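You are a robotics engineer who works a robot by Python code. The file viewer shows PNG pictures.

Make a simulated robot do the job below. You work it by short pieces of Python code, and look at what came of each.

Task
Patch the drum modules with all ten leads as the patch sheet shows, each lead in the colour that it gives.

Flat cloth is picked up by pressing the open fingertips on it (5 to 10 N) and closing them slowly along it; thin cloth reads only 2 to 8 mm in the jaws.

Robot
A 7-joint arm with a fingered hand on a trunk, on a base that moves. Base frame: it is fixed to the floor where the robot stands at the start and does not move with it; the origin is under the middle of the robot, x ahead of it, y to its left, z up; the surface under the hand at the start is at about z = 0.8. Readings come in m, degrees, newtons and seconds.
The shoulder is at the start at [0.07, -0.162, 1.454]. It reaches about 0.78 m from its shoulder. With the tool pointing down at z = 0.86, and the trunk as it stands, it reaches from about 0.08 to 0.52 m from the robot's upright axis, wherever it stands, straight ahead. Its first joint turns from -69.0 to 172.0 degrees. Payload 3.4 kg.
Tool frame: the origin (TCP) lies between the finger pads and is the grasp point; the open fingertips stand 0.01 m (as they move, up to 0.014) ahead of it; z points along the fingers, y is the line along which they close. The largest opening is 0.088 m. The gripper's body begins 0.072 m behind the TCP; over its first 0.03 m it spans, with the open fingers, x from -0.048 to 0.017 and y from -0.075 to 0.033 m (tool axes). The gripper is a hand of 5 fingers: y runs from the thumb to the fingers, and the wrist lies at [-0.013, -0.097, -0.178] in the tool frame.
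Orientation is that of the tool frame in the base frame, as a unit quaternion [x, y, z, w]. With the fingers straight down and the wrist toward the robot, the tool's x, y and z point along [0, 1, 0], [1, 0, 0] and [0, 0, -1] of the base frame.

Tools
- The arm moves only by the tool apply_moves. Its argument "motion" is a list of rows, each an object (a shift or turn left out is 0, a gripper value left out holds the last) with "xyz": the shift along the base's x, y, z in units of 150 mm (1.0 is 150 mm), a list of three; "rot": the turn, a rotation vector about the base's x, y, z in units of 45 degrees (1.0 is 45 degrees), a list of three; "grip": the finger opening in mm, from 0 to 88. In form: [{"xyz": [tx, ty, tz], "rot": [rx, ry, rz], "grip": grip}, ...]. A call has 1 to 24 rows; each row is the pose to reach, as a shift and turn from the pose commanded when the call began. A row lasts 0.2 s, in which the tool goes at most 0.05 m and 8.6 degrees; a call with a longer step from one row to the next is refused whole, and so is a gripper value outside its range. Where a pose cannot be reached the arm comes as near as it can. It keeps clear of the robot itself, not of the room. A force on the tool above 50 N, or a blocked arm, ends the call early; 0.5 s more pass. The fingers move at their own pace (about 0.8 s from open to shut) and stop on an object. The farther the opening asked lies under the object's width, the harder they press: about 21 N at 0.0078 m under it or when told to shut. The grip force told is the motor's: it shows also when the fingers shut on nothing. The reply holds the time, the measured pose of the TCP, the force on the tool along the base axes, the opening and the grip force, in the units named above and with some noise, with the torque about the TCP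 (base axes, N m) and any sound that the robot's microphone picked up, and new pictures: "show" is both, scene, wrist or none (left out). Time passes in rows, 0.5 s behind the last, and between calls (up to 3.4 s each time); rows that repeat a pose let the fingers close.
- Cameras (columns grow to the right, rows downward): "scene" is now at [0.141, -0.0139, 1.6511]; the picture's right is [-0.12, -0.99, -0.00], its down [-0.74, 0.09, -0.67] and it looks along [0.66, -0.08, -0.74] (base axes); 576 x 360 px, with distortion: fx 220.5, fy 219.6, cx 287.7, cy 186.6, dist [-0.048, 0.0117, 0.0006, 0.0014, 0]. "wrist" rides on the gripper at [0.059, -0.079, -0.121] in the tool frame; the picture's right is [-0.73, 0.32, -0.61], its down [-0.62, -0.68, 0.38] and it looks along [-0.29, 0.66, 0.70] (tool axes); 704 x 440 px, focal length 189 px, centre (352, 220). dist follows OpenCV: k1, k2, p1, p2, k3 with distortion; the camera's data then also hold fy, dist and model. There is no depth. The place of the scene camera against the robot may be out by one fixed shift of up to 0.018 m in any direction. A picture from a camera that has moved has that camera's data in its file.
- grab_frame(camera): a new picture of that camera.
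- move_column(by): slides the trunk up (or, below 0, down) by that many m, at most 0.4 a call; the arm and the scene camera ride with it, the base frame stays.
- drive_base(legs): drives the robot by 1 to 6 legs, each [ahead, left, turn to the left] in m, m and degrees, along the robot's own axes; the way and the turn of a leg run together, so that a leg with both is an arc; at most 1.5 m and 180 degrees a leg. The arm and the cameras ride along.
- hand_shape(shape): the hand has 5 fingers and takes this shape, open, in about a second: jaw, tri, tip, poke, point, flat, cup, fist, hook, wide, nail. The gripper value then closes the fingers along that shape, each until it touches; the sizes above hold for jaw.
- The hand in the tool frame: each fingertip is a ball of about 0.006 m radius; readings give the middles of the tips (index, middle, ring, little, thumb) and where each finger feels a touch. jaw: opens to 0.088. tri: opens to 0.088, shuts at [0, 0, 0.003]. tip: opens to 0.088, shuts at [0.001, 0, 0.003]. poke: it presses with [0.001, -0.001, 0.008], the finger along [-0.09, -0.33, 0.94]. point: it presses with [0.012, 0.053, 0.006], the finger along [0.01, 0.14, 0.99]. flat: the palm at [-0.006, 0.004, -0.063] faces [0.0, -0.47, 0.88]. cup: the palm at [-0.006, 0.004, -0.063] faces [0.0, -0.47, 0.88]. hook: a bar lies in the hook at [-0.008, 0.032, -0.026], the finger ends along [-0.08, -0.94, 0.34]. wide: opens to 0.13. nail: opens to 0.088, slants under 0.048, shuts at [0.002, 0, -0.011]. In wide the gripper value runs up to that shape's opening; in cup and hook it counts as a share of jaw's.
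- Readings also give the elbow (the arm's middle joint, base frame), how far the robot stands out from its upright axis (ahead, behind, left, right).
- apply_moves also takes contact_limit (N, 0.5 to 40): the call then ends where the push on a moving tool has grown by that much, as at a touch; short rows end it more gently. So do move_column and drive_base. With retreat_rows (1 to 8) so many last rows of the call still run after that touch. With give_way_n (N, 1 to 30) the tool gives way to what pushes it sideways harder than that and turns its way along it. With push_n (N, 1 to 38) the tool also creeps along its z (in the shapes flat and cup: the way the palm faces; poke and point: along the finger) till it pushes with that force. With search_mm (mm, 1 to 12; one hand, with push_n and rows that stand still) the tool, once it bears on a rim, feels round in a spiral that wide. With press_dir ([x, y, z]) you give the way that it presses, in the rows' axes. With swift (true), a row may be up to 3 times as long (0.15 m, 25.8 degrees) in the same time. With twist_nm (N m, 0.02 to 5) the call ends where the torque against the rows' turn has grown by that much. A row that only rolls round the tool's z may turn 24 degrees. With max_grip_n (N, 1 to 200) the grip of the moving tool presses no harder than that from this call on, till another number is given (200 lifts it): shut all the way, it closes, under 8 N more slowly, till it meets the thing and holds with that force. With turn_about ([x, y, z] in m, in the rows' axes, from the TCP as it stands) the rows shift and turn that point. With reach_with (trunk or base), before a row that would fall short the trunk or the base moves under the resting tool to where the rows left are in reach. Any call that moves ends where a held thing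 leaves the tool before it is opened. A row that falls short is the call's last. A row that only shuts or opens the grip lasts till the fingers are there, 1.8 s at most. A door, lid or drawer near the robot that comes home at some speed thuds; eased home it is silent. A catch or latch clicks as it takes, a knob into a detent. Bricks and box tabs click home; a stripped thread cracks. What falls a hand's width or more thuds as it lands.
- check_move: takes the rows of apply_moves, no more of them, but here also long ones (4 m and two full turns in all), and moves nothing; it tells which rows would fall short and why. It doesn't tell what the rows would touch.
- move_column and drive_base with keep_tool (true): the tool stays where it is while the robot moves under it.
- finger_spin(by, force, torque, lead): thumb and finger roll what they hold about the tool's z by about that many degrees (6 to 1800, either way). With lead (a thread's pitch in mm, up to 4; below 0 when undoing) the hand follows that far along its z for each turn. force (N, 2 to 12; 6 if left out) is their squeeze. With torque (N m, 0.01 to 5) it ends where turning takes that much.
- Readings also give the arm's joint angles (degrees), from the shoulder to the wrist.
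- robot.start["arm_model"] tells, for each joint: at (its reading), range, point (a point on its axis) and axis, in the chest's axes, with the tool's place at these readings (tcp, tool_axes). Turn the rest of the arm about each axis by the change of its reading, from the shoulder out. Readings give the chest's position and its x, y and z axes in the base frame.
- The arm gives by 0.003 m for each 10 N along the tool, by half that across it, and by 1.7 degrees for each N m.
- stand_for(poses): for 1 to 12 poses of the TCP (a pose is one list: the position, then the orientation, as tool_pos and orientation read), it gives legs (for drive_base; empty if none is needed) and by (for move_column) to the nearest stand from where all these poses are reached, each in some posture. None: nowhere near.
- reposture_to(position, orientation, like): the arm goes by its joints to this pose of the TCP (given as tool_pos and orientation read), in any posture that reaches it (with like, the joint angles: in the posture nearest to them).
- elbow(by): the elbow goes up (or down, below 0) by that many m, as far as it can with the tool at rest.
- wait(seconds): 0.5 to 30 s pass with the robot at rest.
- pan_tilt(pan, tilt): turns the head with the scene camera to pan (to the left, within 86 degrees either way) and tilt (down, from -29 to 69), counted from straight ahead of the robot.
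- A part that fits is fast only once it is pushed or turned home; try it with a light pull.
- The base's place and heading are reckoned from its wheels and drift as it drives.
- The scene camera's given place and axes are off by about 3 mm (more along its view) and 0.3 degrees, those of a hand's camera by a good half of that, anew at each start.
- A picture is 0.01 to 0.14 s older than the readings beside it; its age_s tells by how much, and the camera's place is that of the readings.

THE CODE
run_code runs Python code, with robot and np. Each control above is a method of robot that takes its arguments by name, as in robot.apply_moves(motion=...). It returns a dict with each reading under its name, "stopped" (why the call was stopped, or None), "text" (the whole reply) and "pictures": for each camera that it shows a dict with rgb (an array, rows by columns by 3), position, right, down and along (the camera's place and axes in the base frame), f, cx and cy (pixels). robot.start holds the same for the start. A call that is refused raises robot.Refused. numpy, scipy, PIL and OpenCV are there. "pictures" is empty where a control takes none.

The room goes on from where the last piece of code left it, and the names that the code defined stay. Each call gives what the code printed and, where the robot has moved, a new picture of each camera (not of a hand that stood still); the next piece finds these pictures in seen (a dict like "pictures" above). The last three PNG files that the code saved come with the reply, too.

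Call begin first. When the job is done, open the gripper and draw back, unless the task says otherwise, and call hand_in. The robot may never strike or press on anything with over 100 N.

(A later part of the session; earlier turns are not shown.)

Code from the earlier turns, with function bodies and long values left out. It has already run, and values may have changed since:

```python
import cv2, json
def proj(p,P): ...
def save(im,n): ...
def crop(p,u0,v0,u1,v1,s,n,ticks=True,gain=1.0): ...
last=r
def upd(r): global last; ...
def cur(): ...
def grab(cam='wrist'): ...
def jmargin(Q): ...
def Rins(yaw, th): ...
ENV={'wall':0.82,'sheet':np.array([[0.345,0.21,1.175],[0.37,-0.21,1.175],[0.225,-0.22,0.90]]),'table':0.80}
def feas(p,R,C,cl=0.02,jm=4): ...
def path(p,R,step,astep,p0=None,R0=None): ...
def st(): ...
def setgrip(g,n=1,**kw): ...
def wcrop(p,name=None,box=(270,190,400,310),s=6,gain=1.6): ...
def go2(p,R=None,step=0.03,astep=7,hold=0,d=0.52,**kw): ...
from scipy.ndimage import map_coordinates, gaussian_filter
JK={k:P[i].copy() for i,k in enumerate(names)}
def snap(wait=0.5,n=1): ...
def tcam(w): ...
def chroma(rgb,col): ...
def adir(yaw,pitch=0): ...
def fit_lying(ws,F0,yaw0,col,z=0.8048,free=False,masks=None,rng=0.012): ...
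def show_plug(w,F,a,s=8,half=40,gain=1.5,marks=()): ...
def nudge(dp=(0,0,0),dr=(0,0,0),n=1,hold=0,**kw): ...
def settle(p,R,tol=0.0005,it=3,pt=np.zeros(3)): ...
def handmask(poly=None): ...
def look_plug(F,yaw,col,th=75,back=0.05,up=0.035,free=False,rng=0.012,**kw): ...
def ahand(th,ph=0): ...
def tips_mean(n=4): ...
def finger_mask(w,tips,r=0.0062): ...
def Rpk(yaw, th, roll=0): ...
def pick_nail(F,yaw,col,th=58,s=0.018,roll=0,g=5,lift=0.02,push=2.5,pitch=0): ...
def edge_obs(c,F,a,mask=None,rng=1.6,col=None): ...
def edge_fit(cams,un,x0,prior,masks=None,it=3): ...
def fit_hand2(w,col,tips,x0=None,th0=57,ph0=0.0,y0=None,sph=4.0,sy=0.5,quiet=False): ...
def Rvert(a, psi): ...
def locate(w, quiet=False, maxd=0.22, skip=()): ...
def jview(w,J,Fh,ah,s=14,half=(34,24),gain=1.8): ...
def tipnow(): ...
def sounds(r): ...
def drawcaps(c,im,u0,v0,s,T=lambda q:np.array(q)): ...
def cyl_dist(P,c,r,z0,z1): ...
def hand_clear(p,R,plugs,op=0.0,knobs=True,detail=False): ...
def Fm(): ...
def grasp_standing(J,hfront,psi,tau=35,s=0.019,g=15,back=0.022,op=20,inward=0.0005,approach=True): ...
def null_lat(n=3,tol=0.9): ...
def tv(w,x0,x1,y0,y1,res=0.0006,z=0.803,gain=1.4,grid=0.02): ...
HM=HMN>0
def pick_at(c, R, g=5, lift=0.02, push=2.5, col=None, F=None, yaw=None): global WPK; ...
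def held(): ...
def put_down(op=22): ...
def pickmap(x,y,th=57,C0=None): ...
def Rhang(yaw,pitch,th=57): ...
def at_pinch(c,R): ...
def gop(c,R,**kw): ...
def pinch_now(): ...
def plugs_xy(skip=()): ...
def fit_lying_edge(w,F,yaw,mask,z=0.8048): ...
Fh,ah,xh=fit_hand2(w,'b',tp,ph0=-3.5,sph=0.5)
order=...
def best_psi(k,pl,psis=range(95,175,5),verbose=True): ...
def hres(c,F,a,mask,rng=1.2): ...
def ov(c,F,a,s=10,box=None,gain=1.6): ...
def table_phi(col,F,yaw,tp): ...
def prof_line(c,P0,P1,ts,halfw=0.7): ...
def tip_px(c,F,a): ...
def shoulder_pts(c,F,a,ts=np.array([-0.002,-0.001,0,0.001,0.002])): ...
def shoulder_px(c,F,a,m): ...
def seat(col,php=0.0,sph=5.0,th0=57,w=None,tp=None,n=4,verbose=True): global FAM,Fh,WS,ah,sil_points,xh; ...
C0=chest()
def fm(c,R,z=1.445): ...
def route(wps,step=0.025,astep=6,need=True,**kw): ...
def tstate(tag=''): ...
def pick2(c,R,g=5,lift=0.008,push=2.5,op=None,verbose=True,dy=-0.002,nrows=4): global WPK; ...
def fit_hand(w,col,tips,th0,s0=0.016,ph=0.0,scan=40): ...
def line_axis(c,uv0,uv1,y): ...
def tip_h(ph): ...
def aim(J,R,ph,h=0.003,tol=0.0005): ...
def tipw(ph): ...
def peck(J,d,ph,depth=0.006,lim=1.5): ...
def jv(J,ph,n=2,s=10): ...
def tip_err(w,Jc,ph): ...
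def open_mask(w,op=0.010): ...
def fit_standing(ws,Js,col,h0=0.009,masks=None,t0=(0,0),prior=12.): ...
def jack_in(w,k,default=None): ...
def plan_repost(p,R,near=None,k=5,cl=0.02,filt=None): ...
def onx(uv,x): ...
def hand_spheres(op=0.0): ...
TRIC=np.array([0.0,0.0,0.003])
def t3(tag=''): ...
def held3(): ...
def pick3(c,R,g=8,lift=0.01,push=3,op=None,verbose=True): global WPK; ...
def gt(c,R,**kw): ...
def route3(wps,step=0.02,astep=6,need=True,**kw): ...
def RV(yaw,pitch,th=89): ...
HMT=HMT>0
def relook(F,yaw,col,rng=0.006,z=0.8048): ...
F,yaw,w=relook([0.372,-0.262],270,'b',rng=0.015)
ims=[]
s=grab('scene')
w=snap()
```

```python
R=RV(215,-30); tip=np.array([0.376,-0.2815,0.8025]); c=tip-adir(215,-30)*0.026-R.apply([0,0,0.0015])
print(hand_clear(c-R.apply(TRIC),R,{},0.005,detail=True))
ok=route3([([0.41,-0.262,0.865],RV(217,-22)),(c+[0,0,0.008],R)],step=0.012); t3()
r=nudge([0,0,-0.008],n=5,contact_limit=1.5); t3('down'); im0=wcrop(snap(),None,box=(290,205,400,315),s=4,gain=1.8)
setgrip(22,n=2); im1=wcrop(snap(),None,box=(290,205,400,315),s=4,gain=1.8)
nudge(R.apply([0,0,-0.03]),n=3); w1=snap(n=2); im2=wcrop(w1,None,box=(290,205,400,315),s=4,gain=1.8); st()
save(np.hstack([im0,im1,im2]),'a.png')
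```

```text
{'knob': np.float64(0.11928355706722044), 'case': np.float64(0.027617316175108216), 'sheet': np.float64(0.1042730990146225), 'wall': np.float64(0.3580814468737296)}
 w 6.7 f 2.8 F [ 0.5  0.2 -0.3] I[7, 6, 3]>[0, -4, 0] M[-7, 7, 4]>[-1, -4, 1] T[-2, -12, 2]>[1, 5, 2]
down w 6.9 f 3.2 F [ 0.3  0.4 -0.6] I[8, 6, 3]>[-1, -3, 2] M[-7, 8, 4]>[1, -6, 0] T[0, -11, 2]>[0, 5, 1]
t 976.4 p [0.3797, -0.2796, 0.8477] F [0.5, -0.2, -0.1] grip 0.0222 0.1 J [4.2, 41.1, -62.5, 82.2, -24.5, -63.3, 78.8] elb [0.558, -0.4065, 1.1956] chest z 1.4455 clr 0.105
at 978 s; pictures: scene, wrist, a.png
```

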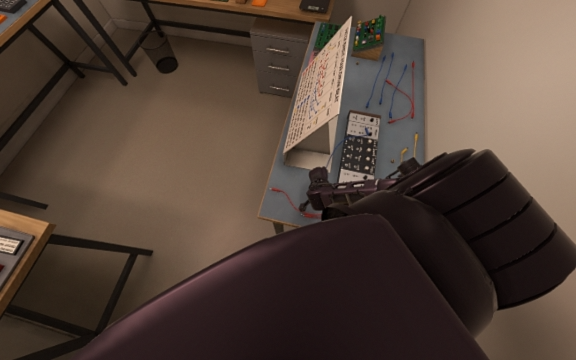

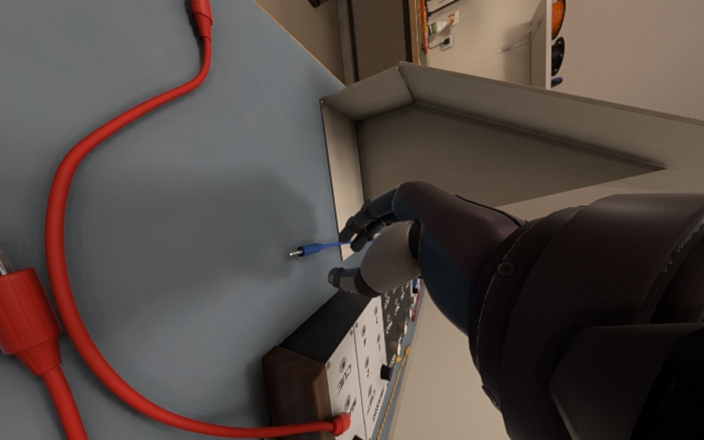

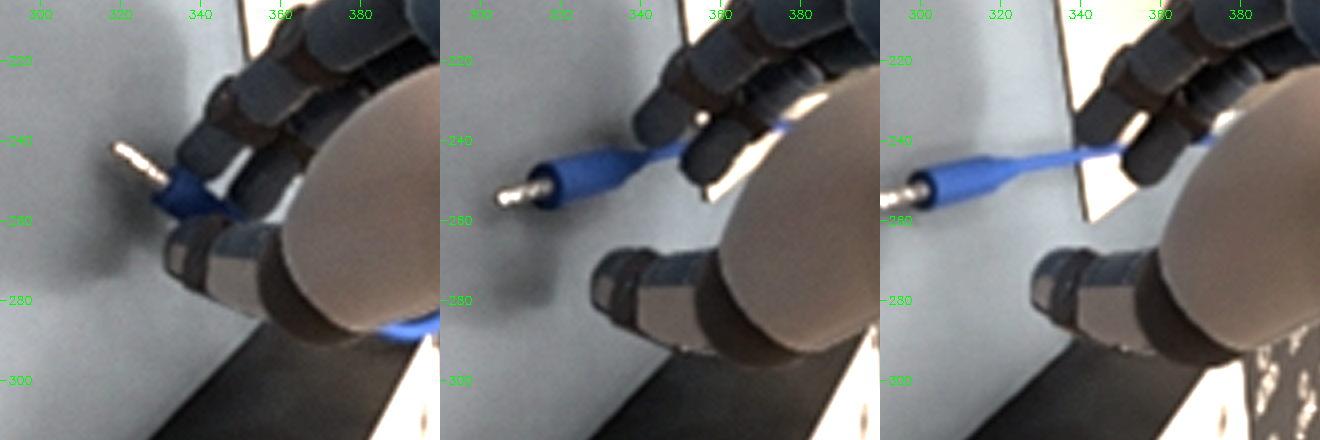

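```python
gt([0.40,-0.27,0.88],RV(235,0,80)); gt([0.40,-0.235,0.875],RV(255,0,70)); w2=snap(n=2)
F,yaw,pit,rms=fit_lying([w1,w2],[0.383,-0.283],255,'b',masks=[HMT,HMT],rng=0.02,free=True); print(F,yaw,pit,rms)
s=grab('scene')
save(np.hstack([show_plug(w1,F,adir(yaw,pit),s=5),show_plug(w2,F,adir(yaw,pit),s=5),cv2.resize(crop(s,260,90,420,230,3,None,gain=1.3),(457,400))]),'a.png')
```

```text
[ 0.3818 -0.2658  0.7899] 261.01066462533436 1.5312287693907707 0.3961265631593231
at 993 s; pictures: scene, wrist, a.png
```

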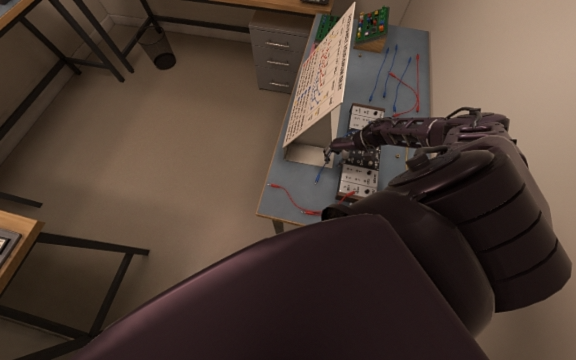

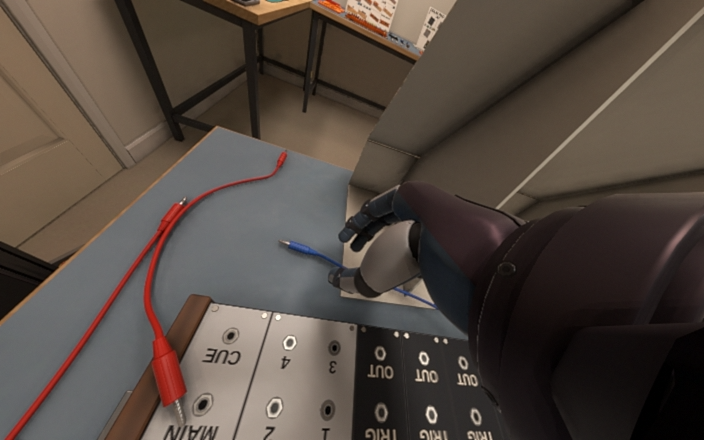

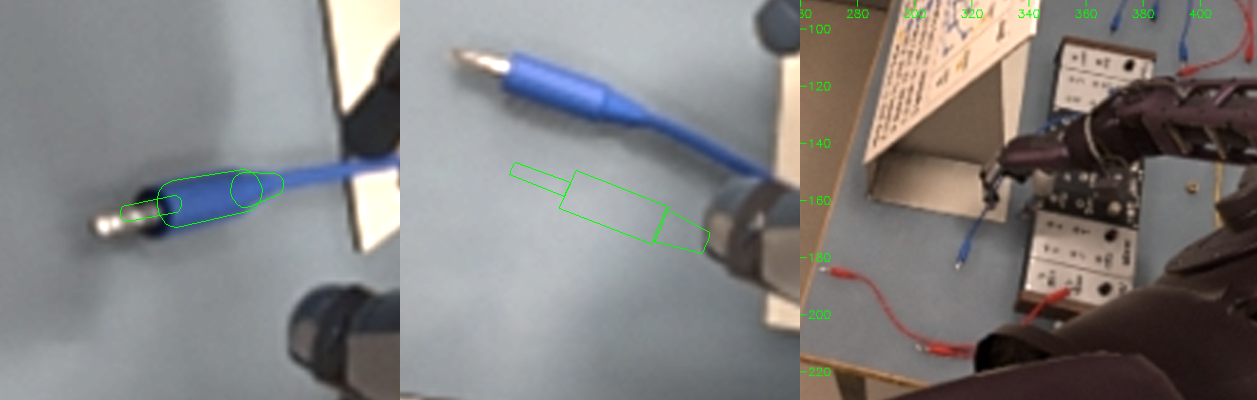

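```python
def ins_pose3(J,psi,tau,th=89,s=0.018,depth=0.003):
    R=Rins(psi,tau); a=ahand(th); tip=TRIC+np.array([0,0,0.002])+a*(s+0.014); return J+[0,0,-depth]-R.apply(tip),R
ENV['floor']=0.805
def armok(p,R,cl=0.008):
    b=-1
    for z in (1.445,1.35,1.25,1.15,1.08):
        Q,E=feas(p,R,(np.r_[C0[0][:2],z],C0[1]),cl=cl,jm=1)
        if len(Q): b=max(b,jmargin(Q).max())
    return b
for tau in (70,78):
    print('tau',tau); done={}
    for a_,b_ in order:
        for k in (a_,b_):
            row=[]
            for psi in range(90,171,10):
                p,R=ins_pose3(JK[k],psi,tau); c_,kk=hand_clear(p,R,done,0.0); row.append('%d:%.0f%s/%.0f'%(psi,c_*1000,kk[:2] if c_<0.003 else '',armok(p,R)))
            print(k.ljust(4),' '.join(row)); done[k]=JK[k][:2]
ENV['floor']=0.83
```

```text
tau 70
SO   90:-9ca/50 100:-9ca/46 110:-1ca/40 120:12/40 130:12/30 140:12/15 150:12/-1 160:12/-1 170:12/-1
M3   90:11/41 100:-4ca/36 110:0ca/35 120:12/33 130:12/29 140:12/27 150:12/17 160:12/6 170:12/-1
KO   90:-9ca/51 100:-9ca/48 110:-1ca/44 120:-5SO/39 130:-9SO/24 140:-7SO/8 150:-3SO/-1 160:-1SO/-1 170:4/-1
M1   90:2M3/35 100:4/34 110:6/31 120:8/28 130:9/27 140:10/19 150:11/10 160:12/-1 170:12/-1
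HO   90:-9ca/44 100:-9ca/44 110:-0ca/38 120:6/36 130:11/34 140:12/21 150:12/7 160:12/-1 170:12/-1
M4   90:12/41 100:12/33 110:12/32 120:11/31 130:10/28 140:9/28 150:9/20 160:5/11 170:-1M1/2
BO   90:-9ca/39 100:-9ca/40 110:-2M1/38 120:-3M3/34 130:-8M3/33 140:-8M3/25 150:-6M3/13 160:-9M1/1 170:-4M1/-1
M2   90:2M4/36 100:4/32 110:6/29 120:8/27 130:9/25 140:9/21 150:9/13 160:8/4 170:6/-1
D    90:-9ca/56 100:-9ca/53 110:-2ca/47 120:-3KO/33 130:-8KO/17 140:-8KO/-1 150:-5KO/-1 160:-2KO/-1 170:2KO/-1
HT   90:-6ca/44 100:2M1/42 110:6/33 120:8/34 130:9/27 140:10/14 150:11/-1 160:12/-1 170:12/-1
C    90:-9ca/59 100:-9ca/54 110:-2ca/44 120:-0D/28 130:-4D/7 140:-8D/-1 150:-9D/-1 160:-5D/-1 170:-1D/-1
KT   90:-7ca/49 100:4/44 110:6/42 120:8/33 130:9/17 140:10/-1 150:11/-1 160:12/-1 170:12/-1
B    90:-7ca/53 100:3KO/47 110:2KT/42 120:-3KT/27 130:-8KT/10 140:-8KT/-1 150:-5KT/-1 160:-2KT/-1 170:2KT/-1
BT   90:-6ca/38 100:-1M2/38 110:0M2/35 120:-3M1/30 130:-8M1/27 140:-8M1/18 150:-6M1/6 160:-2M1/-1 170:2M1/-1
A    90:-7ca/55 100:-2KT/51 110:0KT/37 120:-0B/21 130:-4B/-1 140:-8B/-1 150:-9B/-1 160:-5B/-1 170:-1B/-1
ST   90:-7ca/49 100:4/41 110:1HT/37 120:-5HT/36 130:-9HT/23 140:-7HT/9 150:-3HT/-1 160:-1HT/-1 170:4/-1
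CLK  90:-8ca/61 100:-1B/50 110:1B/31 120:-4A/-1 130:-9A/-1 140:-7A/-1 150:-4A/-1 160:-2A/-1 170:3A/-1
IN   90:-5B/50 100:-0B/46 110:2B/32 120:5/13 130:7/-1 140:8/-1 150:7/-1 160:6/-1 170:6/-1
MO   90:0M2/30 100:3M2/30 110:4/26 120:6/23 130:7/20 140:8/14 150:8/7 160:7/-1 170:7/-1
MAIN 90:13/36 100:13/28 110:13/26 120:13/24 130:13/22 140:13/21 150:13/16 160:11/9 170:5/1
tau 78
SO   90:-19ca/49 100:-19ca/43 110:-4ca/39 120:9/36 130:7/25 140:10/12 150:7/-1 160:7/-1 170:9/-1
M3   90:10/34 100:-7ca/36 110:-2ca/33 120:13/26 130:13/28 140:12/21 150:7/12 160:7/2 170:9/-1
KO   90:-19ca/49 100:-19ca/47 110:-4ca/42 120:-5SO/33 130:-9SO/22 140:-7SO/6 150:-5SO/-1 160:0SO/-1 170:6/-1
M1   90:4/34 100:7/33 110:10/28 120:11/25 130:11/21 140:11/14 150:11/5 160:12/-1 170:13/-1
HO   90:-19ca/44 100:-19ca/41 110:-10M1/36 120:-4M1/36 130:5/29 140:10/18 150:7/4 160:7/-1 170:9/-1
M4   90:13/30 100:13/32 110:11/30 120:9/26 130:7/25 140:10/21 150:11/14 160:7/5 170:0M1/-1
BO   90:-19ca/39 100:-19ca/39 110:-5M4/32 120:-3M3/30 130:-7M3/29 140:-8M3/20 150:-7M3/9 160:-9M1/-1 170:-5M1/-1
M2   90:4/29 100:7/30 110:9/27 120:10/23 130:13/19 140:12/14 150:9/7 160:7/-1 170:7/-1
D    90:-19ca/55 100:-19ca/48 110:-5ca/43 120:-4KO/32 130:-7KO/16 140:-8KO/-1 150:-7KO/-1 160:-1KO/-1 170:4/-1
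HT   90:-12ca/44 100:-6M1/37 110:1M1/33 120:7/32 130:11/23 140:11/11 150:8/-1 160:7/-1 170:7/-1
C    90:-19ca/57 100:-19ca/51 110:-5ca/43 120:-1D/27 130:-5D/6 140:-7D/-1 150:-7D/-1 160:-4D/-1 170:0D/-1
KT   90:-13ca/48 100:-4HT/43 110:4/38 120:9/28 130:11/15 140:11/-1 150:8/-1 160:7/-1 170:7/-1
B    90:-13ca/52 100:0KO/45 110:2KT/37 120:-3KT/26 130:-7KT/8 140:-8KT/-1 150:-7KT/-1 160:-1KT/-1 170:4/-1
BT   90:-11ca/39 100:-12M2/36 110:-5M2/30 120:-3M1/28 130:-7M1/21 140:-8M1/13 150:-7M1/2 160:-1M1/-1 170:4/-1
A    90:-13ca/53 100:-12KT/47 110:-5KT/38 120:-1B/20 130:-5B/-1 140:-7B/-1 150:-7B/-1 160:-4B/-1 170:0B/-1
ST   90:-12ca/44 100:-4BT/40 110:1HT/37 120:-4HT/31 130:-9HT/20 140:-7HT/6 150:-5HT/-1 160:0HT/-1 170:6/-1
CLK  90:-14ca/58 100:-11B/49 110:-4B/31 120:-4A/-1 130:-8A/-1 140:-8A/-1 150:-6A/-1 160:-0A/-1 170:5/-1
IN   90:-6B/50 100:-3B/43 110:1B/32 120:6/12 130:6/-1 140:5/-1 150:4/-1 160:4/-1 170:4/-1
MO   90:2M2/29 100:5/28 110:8/23 120:8/18 130:6/13 140:5/7 150:5/-1 160:5/-1 170:5/-1
MAIN 90:13/23 100:13/25 110:12/25 120:11/21 130:11/19 140:11/14 150:11/9 160:12/2 170:6/-1
at 993 s; pictures: none, as the robot has not moved
```

```python
src='''
def mask3(w,tips=None):
    c=tcam(w); m=np.zeros((440,704),np.uint8); T=np.array(last['fingertips']) if tips is None else tips
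    cv2.fillPoly(m,[np.array([[704,190],[520,210],[415,178],[392,188],[366,203],[356,225],[362,256],[346,257],[346,284],[372,301],[420,290],[465,345],[495,440],[704,440]],np.int32)],1)
    for q,r in ((T[0],0.0062),(T[0]+[0.001,0.008,-0.008],0.0066),(T[1],0.0062),(T[4],0.0068),(T[4]+[0.001,-0.004,-0.005],0.0075),(T[4]+[0.001,-0.008,-0.012],0.0078)):
        uv=proj(c,q)[0]; rad=c['f']*r/((q-c['position'])@c['along']); cv2.circle(m,(int(round(uv[0]*16)),int(round(uv[1]*16))),int((rad+0.5)*16),1,-1,shift=4)
    return m>0
def pick3(c,R,g=3,lift=0.01,push=4,op=None,verbose=True):
    global WPK,MPK
    pt=np.array(c)+[0,0,0.002]-R.apply(TRIC)
    go2(pt+[0,0,0.016],R,grip=op); settle(pt+[0,0,0.008],R,tol=0.0007,it=2)
    r=nudge([0,0,-0.012],n=6,contact_limit=2.5)
    upd(robot.apply_moves(motion=[{}]*4,push_n=push,press_dir=[0,0,-1]))
    if verbose: t3('  down %.1f'%((cur()[0][2]-pt[2])*1000))
    upd(robot.apply_moves(motion=[{'grip':0}]*4,push_n=push,press_dir=[0,0,-1],max_grip_n=g))
    if verbose: t3('  shut %.1f'%((cur()[0][2]-pt[2])*1000))
    nudge([0,0,0.0003*push],hold=1); WPK=snap(n=2); MPK=mask3(WPK)
    r=nudge([0,0,lift],n=max(3,int(lift/0.005)),hold=2)
    if verbose: t3('  lift')
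    return r['stopped'] is None and held3()
def table_seat(col,F,yaw,z=0.8048):
    global YF,PHT,FT,AT_
    Fw,yw,_,rms=fit_lying(WPK,F,yaw,col,z=z,masks=[MPK],rng=0.003); Fe,ye=fit_lying_edge(WPK,Fw,yw,MPK,z=z)
    p,R=WPK['tool']; FT=R.inv().apply(Fe-p); AT_=R.inv().apply(adir(ye)); YF=FT[1]; PHT=float(np.degrees(np.arcsin(AT_[1])))
    print('  on table: front',np.round(FT*1000,1),'theta %.1f phi %.1f'%(np.degrees(np.arctan2(AT_[0],AT_[2])),PHT),'tip',np.round((FT+AT_*0.014)*1000,1),'(colour fit yaw %.1f, edge %.1f)'%(yw,ye))
    return ov(WPK,Fe,adir(ye),s=8)
def seat3(col,w=None,n=3,x0=None,sth=6.):
    global Fh,ah,WS,X3
    w=w or snap(n=n); WS=w; c=tcam(w); m=mask3(w)
    un=lambda x:(np.array([x[0]/1000,YF,x[1]/1000]),ahand(x[2],PHT))
    x=np.array([FT[0]*1000,FT[2]*1000,np.degrees(np.arctan2(AT_[0],AT_[2]))]) if x0 is None else np.array(x0,float); th0=x[2]
    ch=cv2.GaussianBlur(chroma(w['rgb'],col).astype(np.float32),(0,0),0.9); best=None
    loc=np.array([(-q,t,1) for q in (0.001,0.0035,0.006) for t in (-0.003,0,0.003)]+[(0.0035,t,-1) for t in (-0.0035,0.0035,0)]+[(-q,t,-1) for q in (0.001,0.004) for t in (-0.0062,0.0062)])
    for dx in np.arange(-3,3.1,0.5):
        for dz in np.arange(-3,4.1,0.5):
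            F,a=un(x+[dx,dz,0]); b=np.cross(a,F-c['position']); b/=np.linalg.norm(b); uv=proj(c,F+loc[:,:1]*a+loc[:,1:2]*b)
            sc=map_coordinates(ch,[uv[:,1],uv[:,0]],order=1)@loc[:,2]-0.02*(dx*dx+dz*dz)
            if best is None or sc>best[0]: best=(sc,dx,dz)
    x=x+[best[1],best[2],0]
    X3,ob,s=edge_fit([c],un,x,lambda y:np.array([(y[2]-th0)/sth*2]),[m]); Fh,ah=un(X3)
    print('  seat3: front',np.round(Fh*1000,1),'theta %.1f'%X3[2],'tip',np.round((Fh+ah*0.014)*1000,1),'n',ob[0][2].sum())
    return ov(c,Fh,ah,s=8)
'''
open('lib27.py','w').write(src); exec(src)
F,yaw,w=relook([0.366,-0.290],255,'b',rng=0.015)
R=Rpk(yaw,85,1.5); c=F-adir(yaw)*0.019
ok=pick3(c,R,op=20,lift=0.006); print(ok)
im0=table_seat('b',F,yaw); im1=seat3('b')
save(np.hstack([im0,im1]),'a.png')
```

```text
plug [ 0.3596 -0.2851  0.8048] yaw 264.0 rms 0.21
  down -0.3 w 19.7 f 0.0 F [-0.3 -0.3  3.2] I[8, 16, 4] M[-8, 16, 3] T[0, -16, 3]>[0, -2, 7]
  shut 1.2 w 6.5 f 3.1 F [0.5 0.2 3. ] I[8, 7, 3]>[-1, -4, 1] M[-7, 8, 3]>[-1, -3, 2] T[0, -11, 3]>[1, 2, 3]
  lift w 6.5 f 2.5 F [-0.9 -0.3  0. ] I[8, 7, 3]>[-2, -4, 2] M[-7, 8, 3]>[1, -4, 0] T[0, -11, 3]>[-1, 5, 1]
True
  on table: front [12.6 -2.   7.4] theta 86.2 phi -33.2 tip [24.3 -9.7  8.2] (colour fit yaw 297.4, edge 296.7)
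  seat3: front [11.4 -2.   8.1] theta 92.5 tip [23.1 -9.7  7.6] n 21
at 1008 s; pictures: scene, wrist, a.png
```

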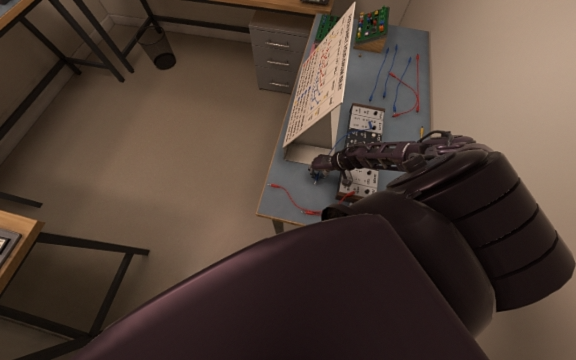

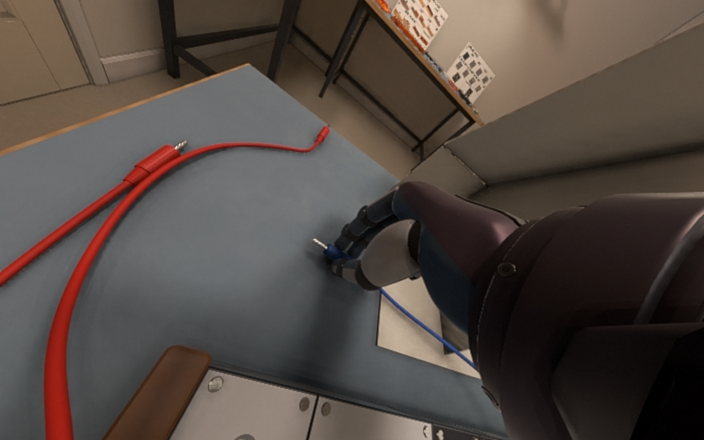

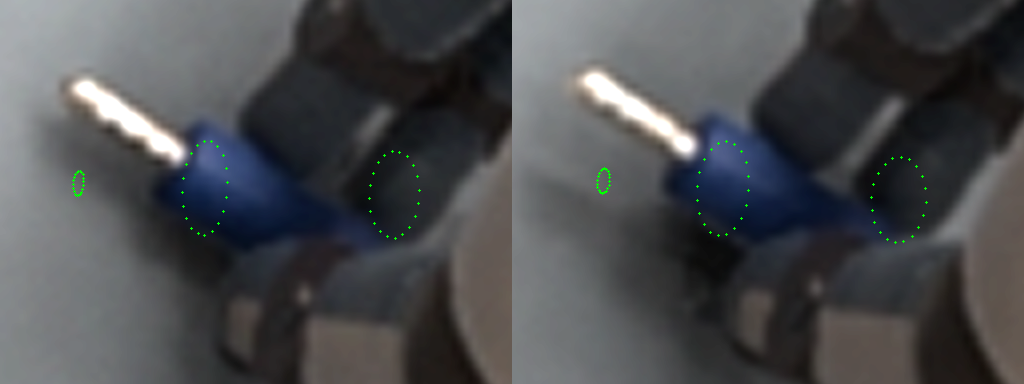

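```python
src='''
def pin_maps(w,col):
    f=w['rgb'][200:300,280:390].astype(np.float32); bg=cv2.medianBlur(w['rgb'][200:300,280:390].copy(),15).astype(np.float32)
    D=np.zeros((440,704),np.float32); d=np.linalg.norm(f-bg,axis=2)/(bg.mean(2)+30)
    ch=chroma(w['rgb'],col).astype(np.float32); D[200:300,280:390]=np.clip(d/0.35,0,1)
    return cv2.GaussianBlur(ch,(0,0),0.8),cv2.GaussianBlur(D*(1-ch),(0,0),0.6)
LOCB=np.array([(-q,t,1/9) for q in (0.001,0.0035,0.006) for t in (-0.003,0,0.003)]+[(0.004,t,-1/8) for t in (-0.0035,0.0035,0)]+[(-q,t,-1/8) for q in (0.001,0.004) for t in (-0.0062,0.0062)])
LOCP=np.array([(q,t,1/12) for q in (0.005,0.007,0.009,0.011,0.0122,0.0132) for t in (-0.0009,0.0009)]+[(q,t,-1/16) for q in (0.006,0.009,0.012,0.014) for t in (-0.0029,0.0029)]+[(q,t,-1/10) for q in (0.0152,0.016) for t in (-0.0007,0.0007)])
def pscore(c,maps,F,A):
    B=np.cross(A,F-c['position']); B/=np.linalg.norm(B,axis=1,keepdims=True); sc=0
    for mp,loc in zip(maps,(LOCB,LOCP)):
        uv=proj(c,(F[:,None]+loc[None,:,:1]*A[:,None]+loc[None,:,1:2]*B[:,None]).reshape(-1,3))
        sc=sc+map_coordinates(mp,[uv[:,1],uv[:,0]],order=1).reshape(len(F),-1)@loc[:,2]
    return sc
def grid_fit(c,maps,unv,x0,half,sig,n=11,it=3):
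    x=np.array(x0,float); half=np.array(half,float)
    for k in range(it):
        G=x+np.stack(np.meshgrid(*[np.linspace(-h,h,n) for h in half]),-1).reshape(-1,len(x))
        sc=pscore(c,maps,*unv(G))-0.03*(((G-x0)/sig)**2).sum(1); x=G[sc.argmax()]; half=half*0.4
    return x,sc.max()
def table_seat(col,z=0.8048,s0=0.016):
    global YF,PHT,FT,AT_
    p,R=WPK['tool']; ax=R.apply([1,0,0]); y0=np.degrees(np.arctan2(ax[1],ax[0])); F0=p+R.apply([s0,-0.0015,0.005])
    def unv(G):
        t=np.radians(G[:,2]); return np.c_[G[:,:2]/1000,np.full(len(G),z)],np.c_[np.cos(t),np.sin(t),0*t]
    x,sc=grid_fit(WPK,pin_maps(WPK,col),unv,[F0[0]*1000,F0[1]*1000,y0],[5,5,12],[4,4,8],n=15)
    Fe,ae=[v[0] for v in unv(x[None])]
    FT=R.inv().apply(Fe-p); AT_=R.inv().apply(ae); YF=FT[1]; PHT=float(np.degrees(np.arcsin(AT_[1])))
    print('  on table: front',np.round(FT*1000,1),'theta %.1f phi %.1f'%(np.degrees(np.arctan2(AT_[0],AT_[2])),PHT),'tip',np.round((FT+AT_*0.014)*1000,1),'score %.2f'%sc)
    return ov(WPK,Fe,ae,s=8)
def seat3(col,w=None,n=3,x0=None):
    global Fh,ah,WS,X3
    w=w or snap(n=n); WS=w; c=tcam(w); cp,sp=np.cos(np.radians(PHT)),np.sin(np.radians(PHT))
    def unv(G):
        t=np.radians(G[:,2]); return np.c_[G[:,0]/1000,np.full(len(G),YF),G[:,1]/1000],np.c_[np.sin(t)*cp,np.full(len(G),sp),np.cos(t)*cp]
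    x=np.array([FT[0]*1000,FT[2]*1000,np.degrees(np.arctan2(AT_[0],AT_[2]))]) if x0 is None else np.array(x0,float)
    X3,sc=grid_fit(c,pin_maps(w,col),unv,x,[4,4,12],[2.5,2.5,6],n=13); Fh,ah=[v[0] for v in unv(X3[None])]
    print('  seat3: front',np.round(Fh*1000,1),'theta %.1f'%X3[2],'tip',np.round((Fh+ah*0.014)*1000,1),'score %.2f'%sc)
    return ov(c,Fh,ah,s=8)
'''
open('lib28.py','w').write(src); exec(src)
im0=table_seat('b'); im1=seat3('b'); t3()
save(np.hstack([im0,im1]),'a.png')
```

```text
on table: front [16.1 -1.   7.8] theta 85.2 phi -1.4 tip [30.1 -1.3  9. ] score 1.32
  seat3: front [16.1 -1.   7.3] theta 85.2 tip [30.1 -1.3  8.4] score 1.40
 w 6.5 f 3.4 F [-0.   0.1 -0.5] I[8, 7, 3]>[-1, -4, 1] M[-7, 8, 3]>[1, -4, 1] T[0, -11, 3]>[0, 5, 1]
at 1008 s; pictures: scene, wrist, a.png
```

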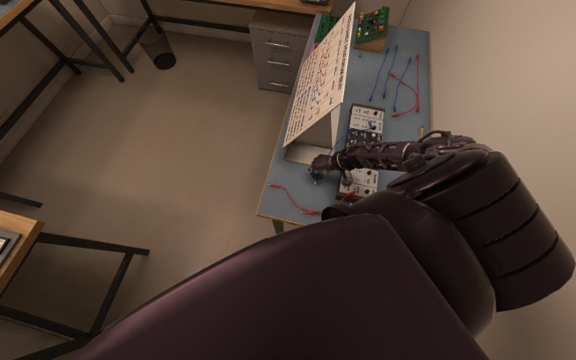

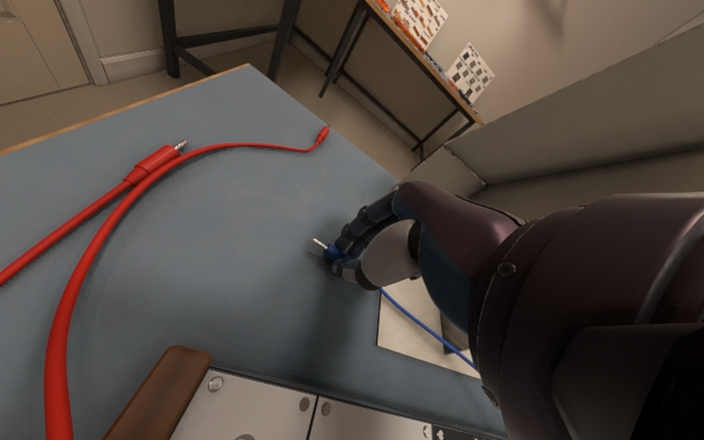

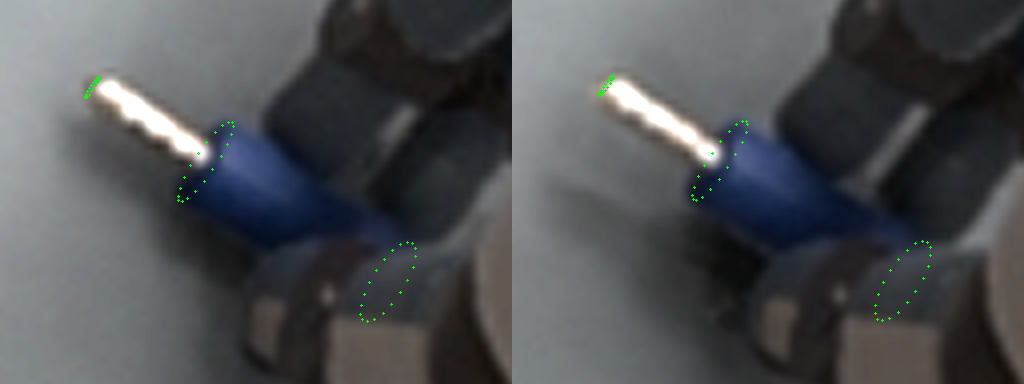

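```python
src='''
def hclear(p,R,op=0.0,skip=()):
    d=hand_clear(p,R,plugs_xy(skip),op,detail=True); S=hand_spheres(op)[25:]; P=p+R.apply(S[:,:3]); far=S[:,2]<-0.02
    d['table']=(P[far,2]-S[far,3]).min()-0.80; k=min(d,key=d.get); return round(float(d[k]),4),k
def pathclear(wps,op=0.0,skip=()):
    p0,R0=cur(); out=[]
    for c,R in wps:
        p=np.array(c,float)-R.apply(TRIC); out.append(min(hclear(*w,op,skip) for w in path(p,R,0.008,4,p0,R0))); p0,R0=p,R
    return out
'''
open('lib29.py','w').write(src); exec(src)
ENV['floor']=0.81
J=JK['M3']
wps=[([0.375,-0.265,0.875],RV(264,0,85)),([0.44,-0.25,0.915],RV(275,-30,85)),([0.458,-0.235,0.925],RV(288,-58,85)),(J+[0,0,0.07],Rins(116,76))]
print(pathclear(wps))
ok=route3(wps,step=0.012,astep=5); t3(); st()
im1=seat3('b'); sh=locate(WS)
save(im1,'a.png')
```

```text
[(0.039, 'case'), (0.0431, 'case'), (0.0593, 'case'), (0.028, 'case')]
STOP at [0.458, -0.235, 0.925] stopped in row 7: the held thing left the tool; the commanded pose is now the measured one False
t 1016.2 p [0.4584, -0.2386, 0.9273] F [-0.5, 1.0, -0.5] grip 0.0 3.4 J [-33.5, 30.5, 14.5, 78.7, -50.6, 33.7, 5.3] elb [0.6472, -0.5342, 1.2084] chest z 1.4435 clr 0.088 stopped in row 7: the held thing left the tool; the commanded pose is now the measured one
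 w 0.0 f 3.4 F [-0.5  1.  -0.5] I[8, 3, 4] M[-7, 3, 3] T[0, -5, 3]
t 1016.2 p [0.4584, -0.2386, 0.9273] F [-0.5, 1.0, -0.5] grip 0.0 3.4 J [-33.5, 30.5, 14.5, 78.7, -50.6, 33.7, 5.3] elb [0.6472, -0.5342, 1.2084] chest z 1.4435 clr 0.088 stopped in row 7: the held thing left the tool; the commanded pose is now the measured one
  seat3: front [16.1 -1.   7.5] theta 85.5 tip [30.  -1.3  8.6] score 0.01
  panel shift [-0.09 -0.15 -0.3 ] n 8 res 0.07
at 1017 s; pictures: scene, wrist, a.png
```

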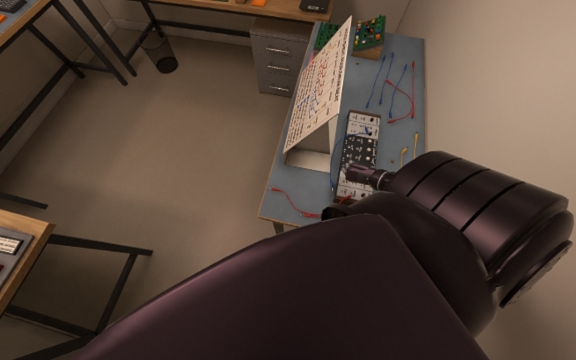

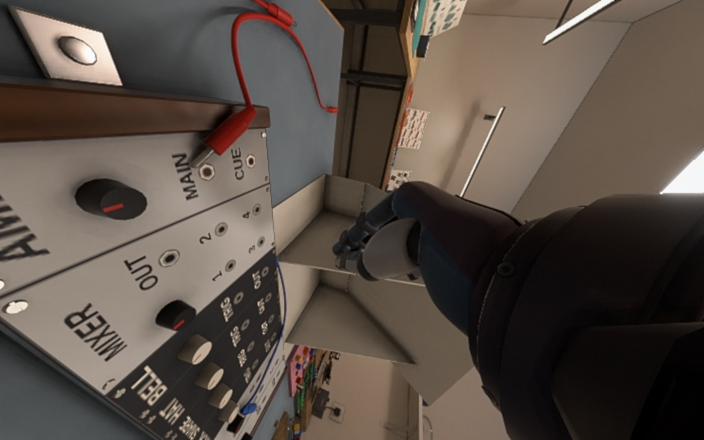

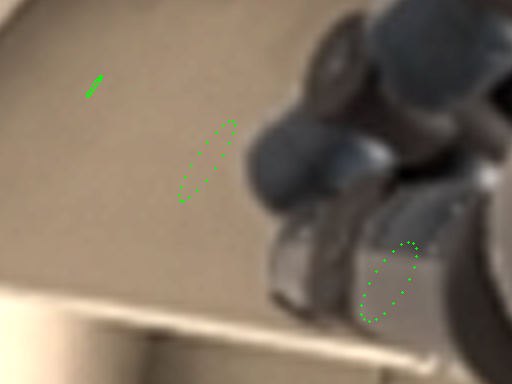

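```python
setgrip(20)
route3([([0.45,-0.24,0.93],RV(275,-25,85)),([0.42,-0.21,0.90],RV(255,0,75))],need=False); st()
w=snap(n=2); s=grab('scene')
save(np.hstack([crop(s,260,90,420,230,4,None,gain=1.3),crop(w,260,180,447,320,4,None,gain=1.5)]),'a.png')
```

```text
t 1021.5 p [0.4207, -0.2085, 0.9005] F [0.2, -0.2, 0.2] grip 0.0205 0.1 J [10.6, 56.5, -48.3, 51.9, -41.5, 42.7, 93.2] elb [0.5873, -0.3479, 1.2642] chest z 1.4449 clr 0.025
at 1022 s; pictures: scene, wrist, a.png
```

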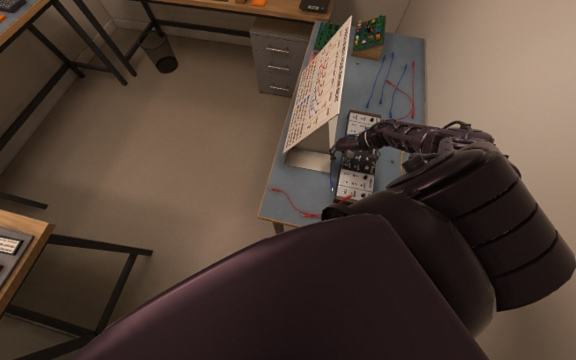

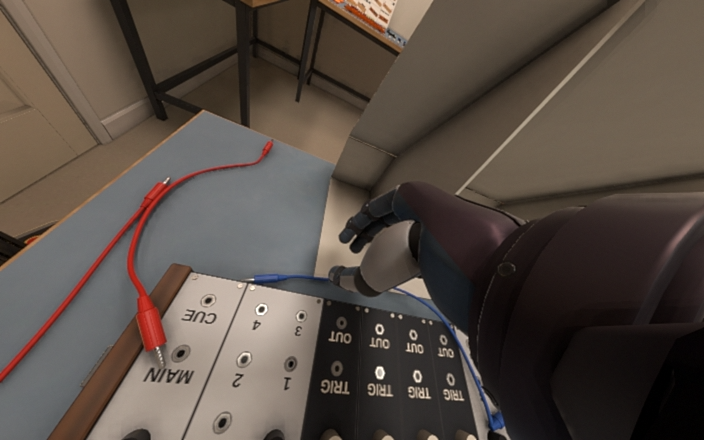

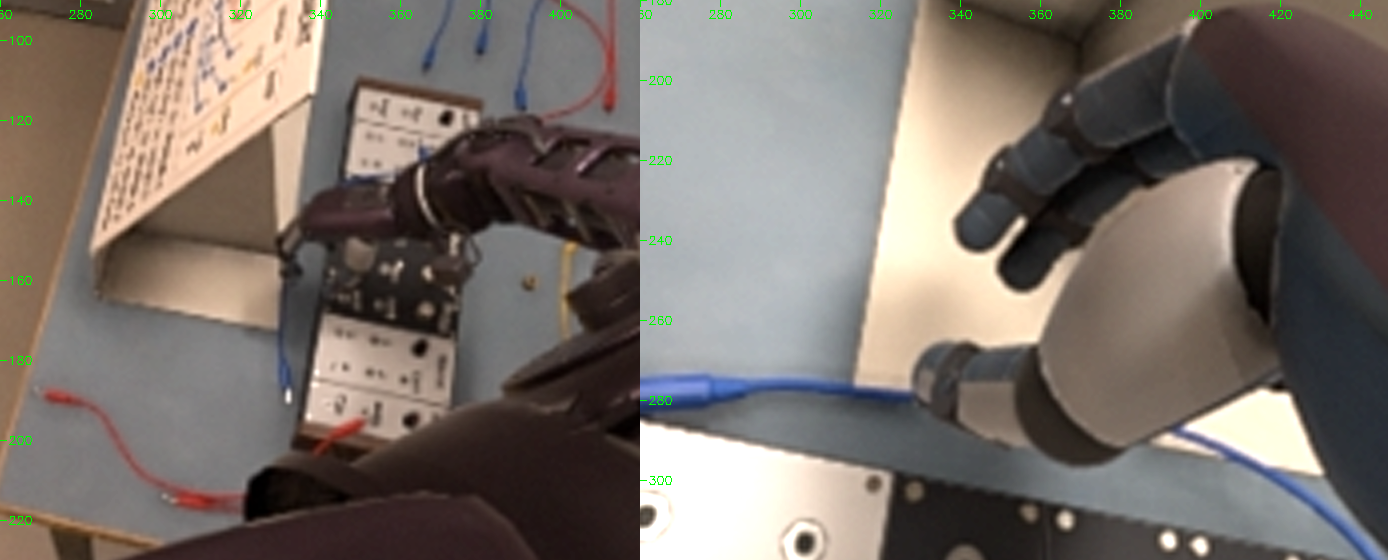

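```python
gt([0.40,-0.25,0.885],RV(262,0,85)); w=snap(n=2)
F,yaw,pit,rms=fit_lying(w,[0.418,-0.29],285,'b',masks=[HMT],rng=0.02); print(F,yaw,rms); st()
save(tv(w,0.34,0.50,-0.36,-0.14,res=0.0003,z=0.803,grid=0.02),'a.png')
```

```text
[ 0.4271 -0.2757  0.8048] 287.5879377960028 0.2196191494112572
t 1023.4 p [0.3992, -0.2503, 0.8892] F [0.3, 1.7, -0.2] grip 0.0205 0.0 J [4.5, 59.9, -51.5, 70.9, -47.1, 23.5, 92.4] elb [0.6104, -0.3574, 1.2689] chest z 1.4441 clr 0.067
at 1023 s; pictures: scene, wrist, a.png
```

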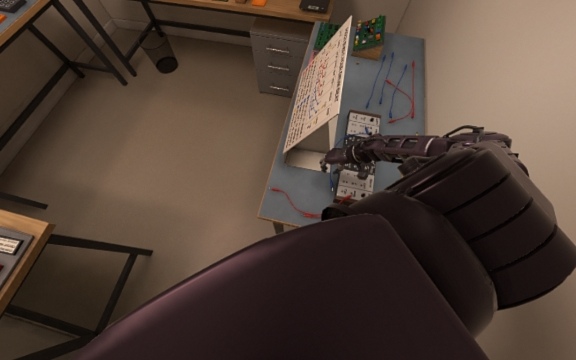

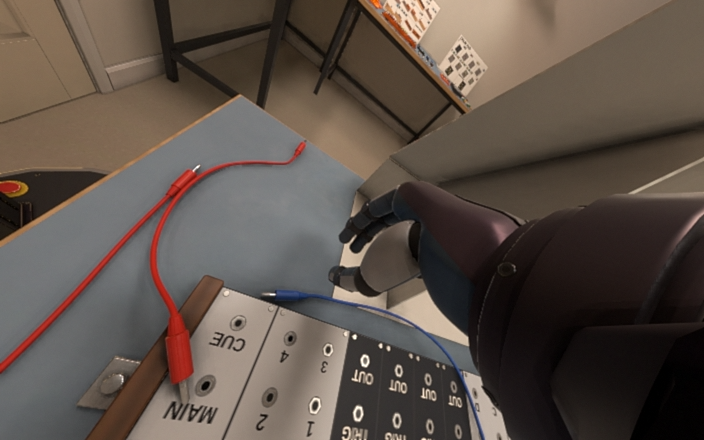

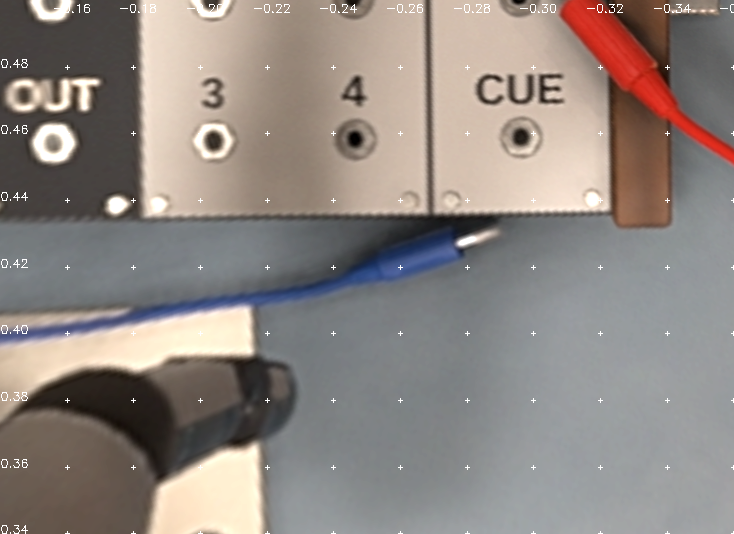

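```python
upd(robot.hand_shape(shape='poke')); print(np.round(np.array(last['fingertips'])*1000))
POKE=np.array([0.001,-0.001,0.002])
R=Rpk(275,88,-12); c=np.array([0.4275,-0.235,0.808])
print('thumb tip world',c+R.apply(np.array(last['fingertips'][4])-POKE))
go2(c+[0,0,0.055]-R.apply(POKE),R); w=snap()
save(wcrop(w,None,box=(290,170,440,320),s=4,gain=1.6),'a.png')
```

```text
[[  1.   6.   4.]
 [ -8.  -3. -36.]
 [-20.  -5. -42.]
 [-32.  -8. -47.]
 [  9.   1. -32.]]
thumb tip world [ 0.4191 -0.2425  0.8411]
at 1027 s; pictures: scene, wrist, a.png
```

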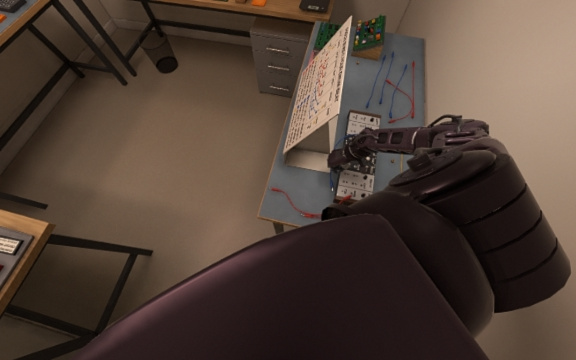

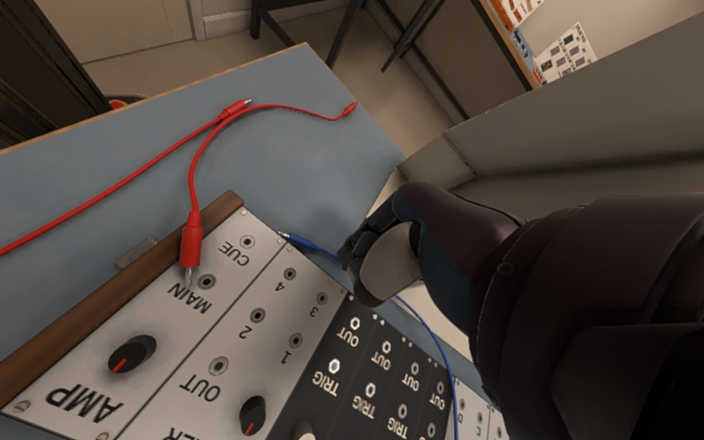

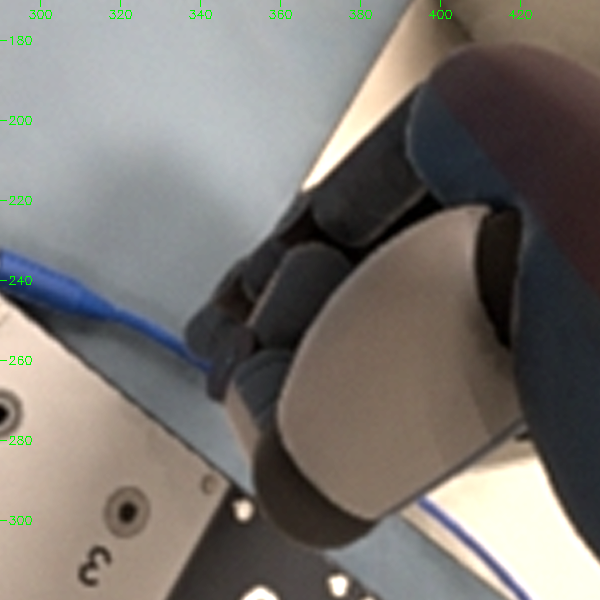

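```python
POKE=np.array([0.001,0.006,0.004]); R=Rpk(275,88,-15); c=np.array([0.430,-0.238,0.8065])
go2(c+[0,0,0.05]-R.apply(POKE),R); r=nudge([0,0,-0.053],n=12,contact_limit=2.5); print(r['stopped'],cur()[0]+cur()[1].apply(POKE),last.get('touch'))
if (cur()[0]+cur()[1].apply(POKE))[2]<0.811:
    nudge([0,0,0.0012]); r=nudge([-0.05,-0.012,0],n=8,contact_limit=3); print(r['stopped'])
nudge([0,0,0.06],n=3); upd(robot.hand_shape(shape='tri')); setgrip(20,n=2)
gt([0.39,-0.24,0.875],RV(262,0,80)); w=snap(n=2); st()
save(tv(w,0.32,0.48,-0.36,-0.14,res=0.0003,z=0.803,grid=0.02),'a.png')
```

```text
stopped in row 10: the force on the tool changed by as much as was asked; the commanded pose now lies on the row's line, as far along as the tool got [ 0.4316 -0.2396  0.8211] [None, None, None, None, [0.0014, -0.0149, -0.0162]]
t 1036.1 p [0.3915, -0.2386, 0.8794] F [-0.7, 0.0, -0.1] grip 0.0213 0.1 J [10.7, 55.0, -53.5, 59.0, -44.4, 33.5, 90.3] elb [0.5826, -0.355, 1.2537] chest z 1.4441 clr 0.048
at 1036 s; pictures: scene, wrist, a.png
```

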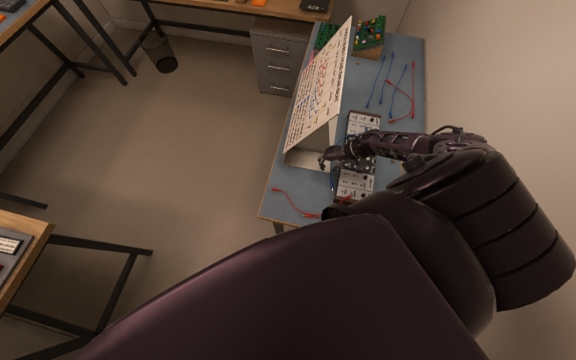

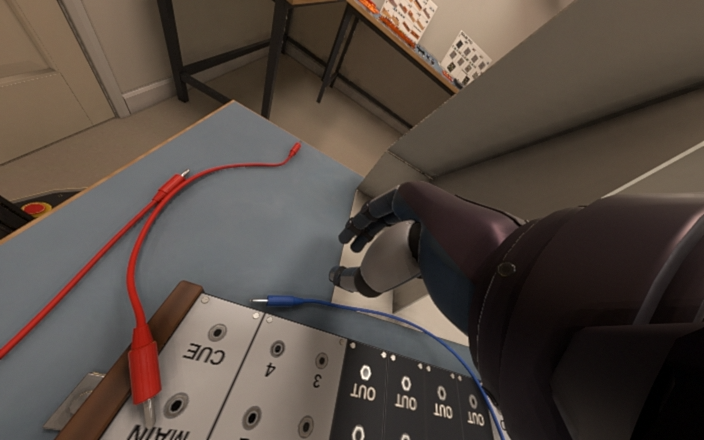

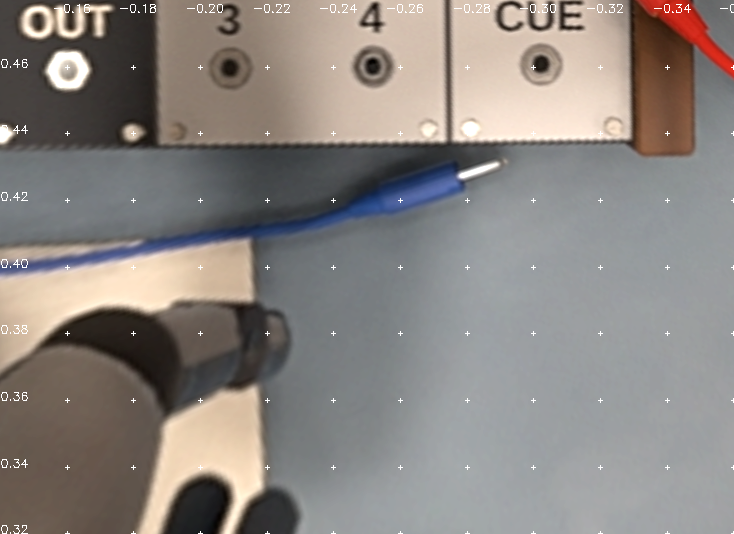

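```python
nudge([0,0,0.02],n=2); upd(robot.hand_shape(shape='point')); T=np.array(last['fingertips']); print(np.round(T*1000))
PNT=T[0].copy(); R=Rpk(272,88,-26); c=np.array([0.4305,-0.236,0.8065])
for q in ([0.0014,-0.015,-0.016],[0.003,-0.04,-0.035],[-0.007,0.026,-0.026],[0.064,-0.088,-0.13]): print(c+R.apply(np.array(q)-PNT))
go2(c+[0,0,0.05]-R.apply(PNT),R); st(); r=nudge([0,0,-0.053],n=12,contact_limit=2.5); print(r['stopped'],cur()[0]+cur()[1].apply(PNT),last.get('touch'))
if (cur()[0]+cur()[1].apply(PNT))[2]<0.811:
    nudge([0,0,0.0012]); r=nudge([-0.05,-0.014,0],n=8,contact_limit=3); print(r['stopped'])
nudge([0,0,0.07],n=3); upd(robot.hand_shape(shape='tri')); setgrip(20,n=2)
gt([0.39,-0.24,0.875],RV(262,0,80)); w=snap(n=2); st()
save(tv(w,0.32,0.48,-0.36,-0.14,res=0.0004,z=0.803,grid=0.02),'a.png')
```

```text
[[ 12.  55.  -1.]
 [ -8.  -6. -47.]
 [-22.  -9. -47.]
 [-32. -10. -50.]
 [ 16.  28. -23.]]
[ 0.4869 -0.223   0.8506]
[ 0.501  -0.2234  0.8787]
[ 0.4455 -0.2157  0.8413]
[ 0.5036 -0.281   0.987 ]
t 1040.5 p [0.4796, -0.2217, 0.8798] F [0.6, 0.4, -0.7] grip 0.0001 0.2 J [27.2, 63.1, -81.7, 66.8, -81.1, 29.0, 124.0] elb [0.5807, -0.3174, 1.2968] chest z 1.4441 clr 0.067 
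stopped in row 10: the force on the tool changed by as much as was asked; the commanded pose now lies on the row's line, as far along as the tool got [ 0.4286 -0.2362  0.8198] [None, None, None, None, [0.0106, 0.0309, -0.0167]]
t 1049.2 p [0.3904, -0.2394, 0.8772] F [0.0, -0.3, -0.2] grip 0.0223 0.0 J [12.1, 55.0, -56.0, 58.6, -42.3, 32.6, 89.5] elb [0.5778, -0.3516, 1.2534] chest z 1.4441 clr 0.049
at 1049 s; pictures: scene, wrist, a.png
```

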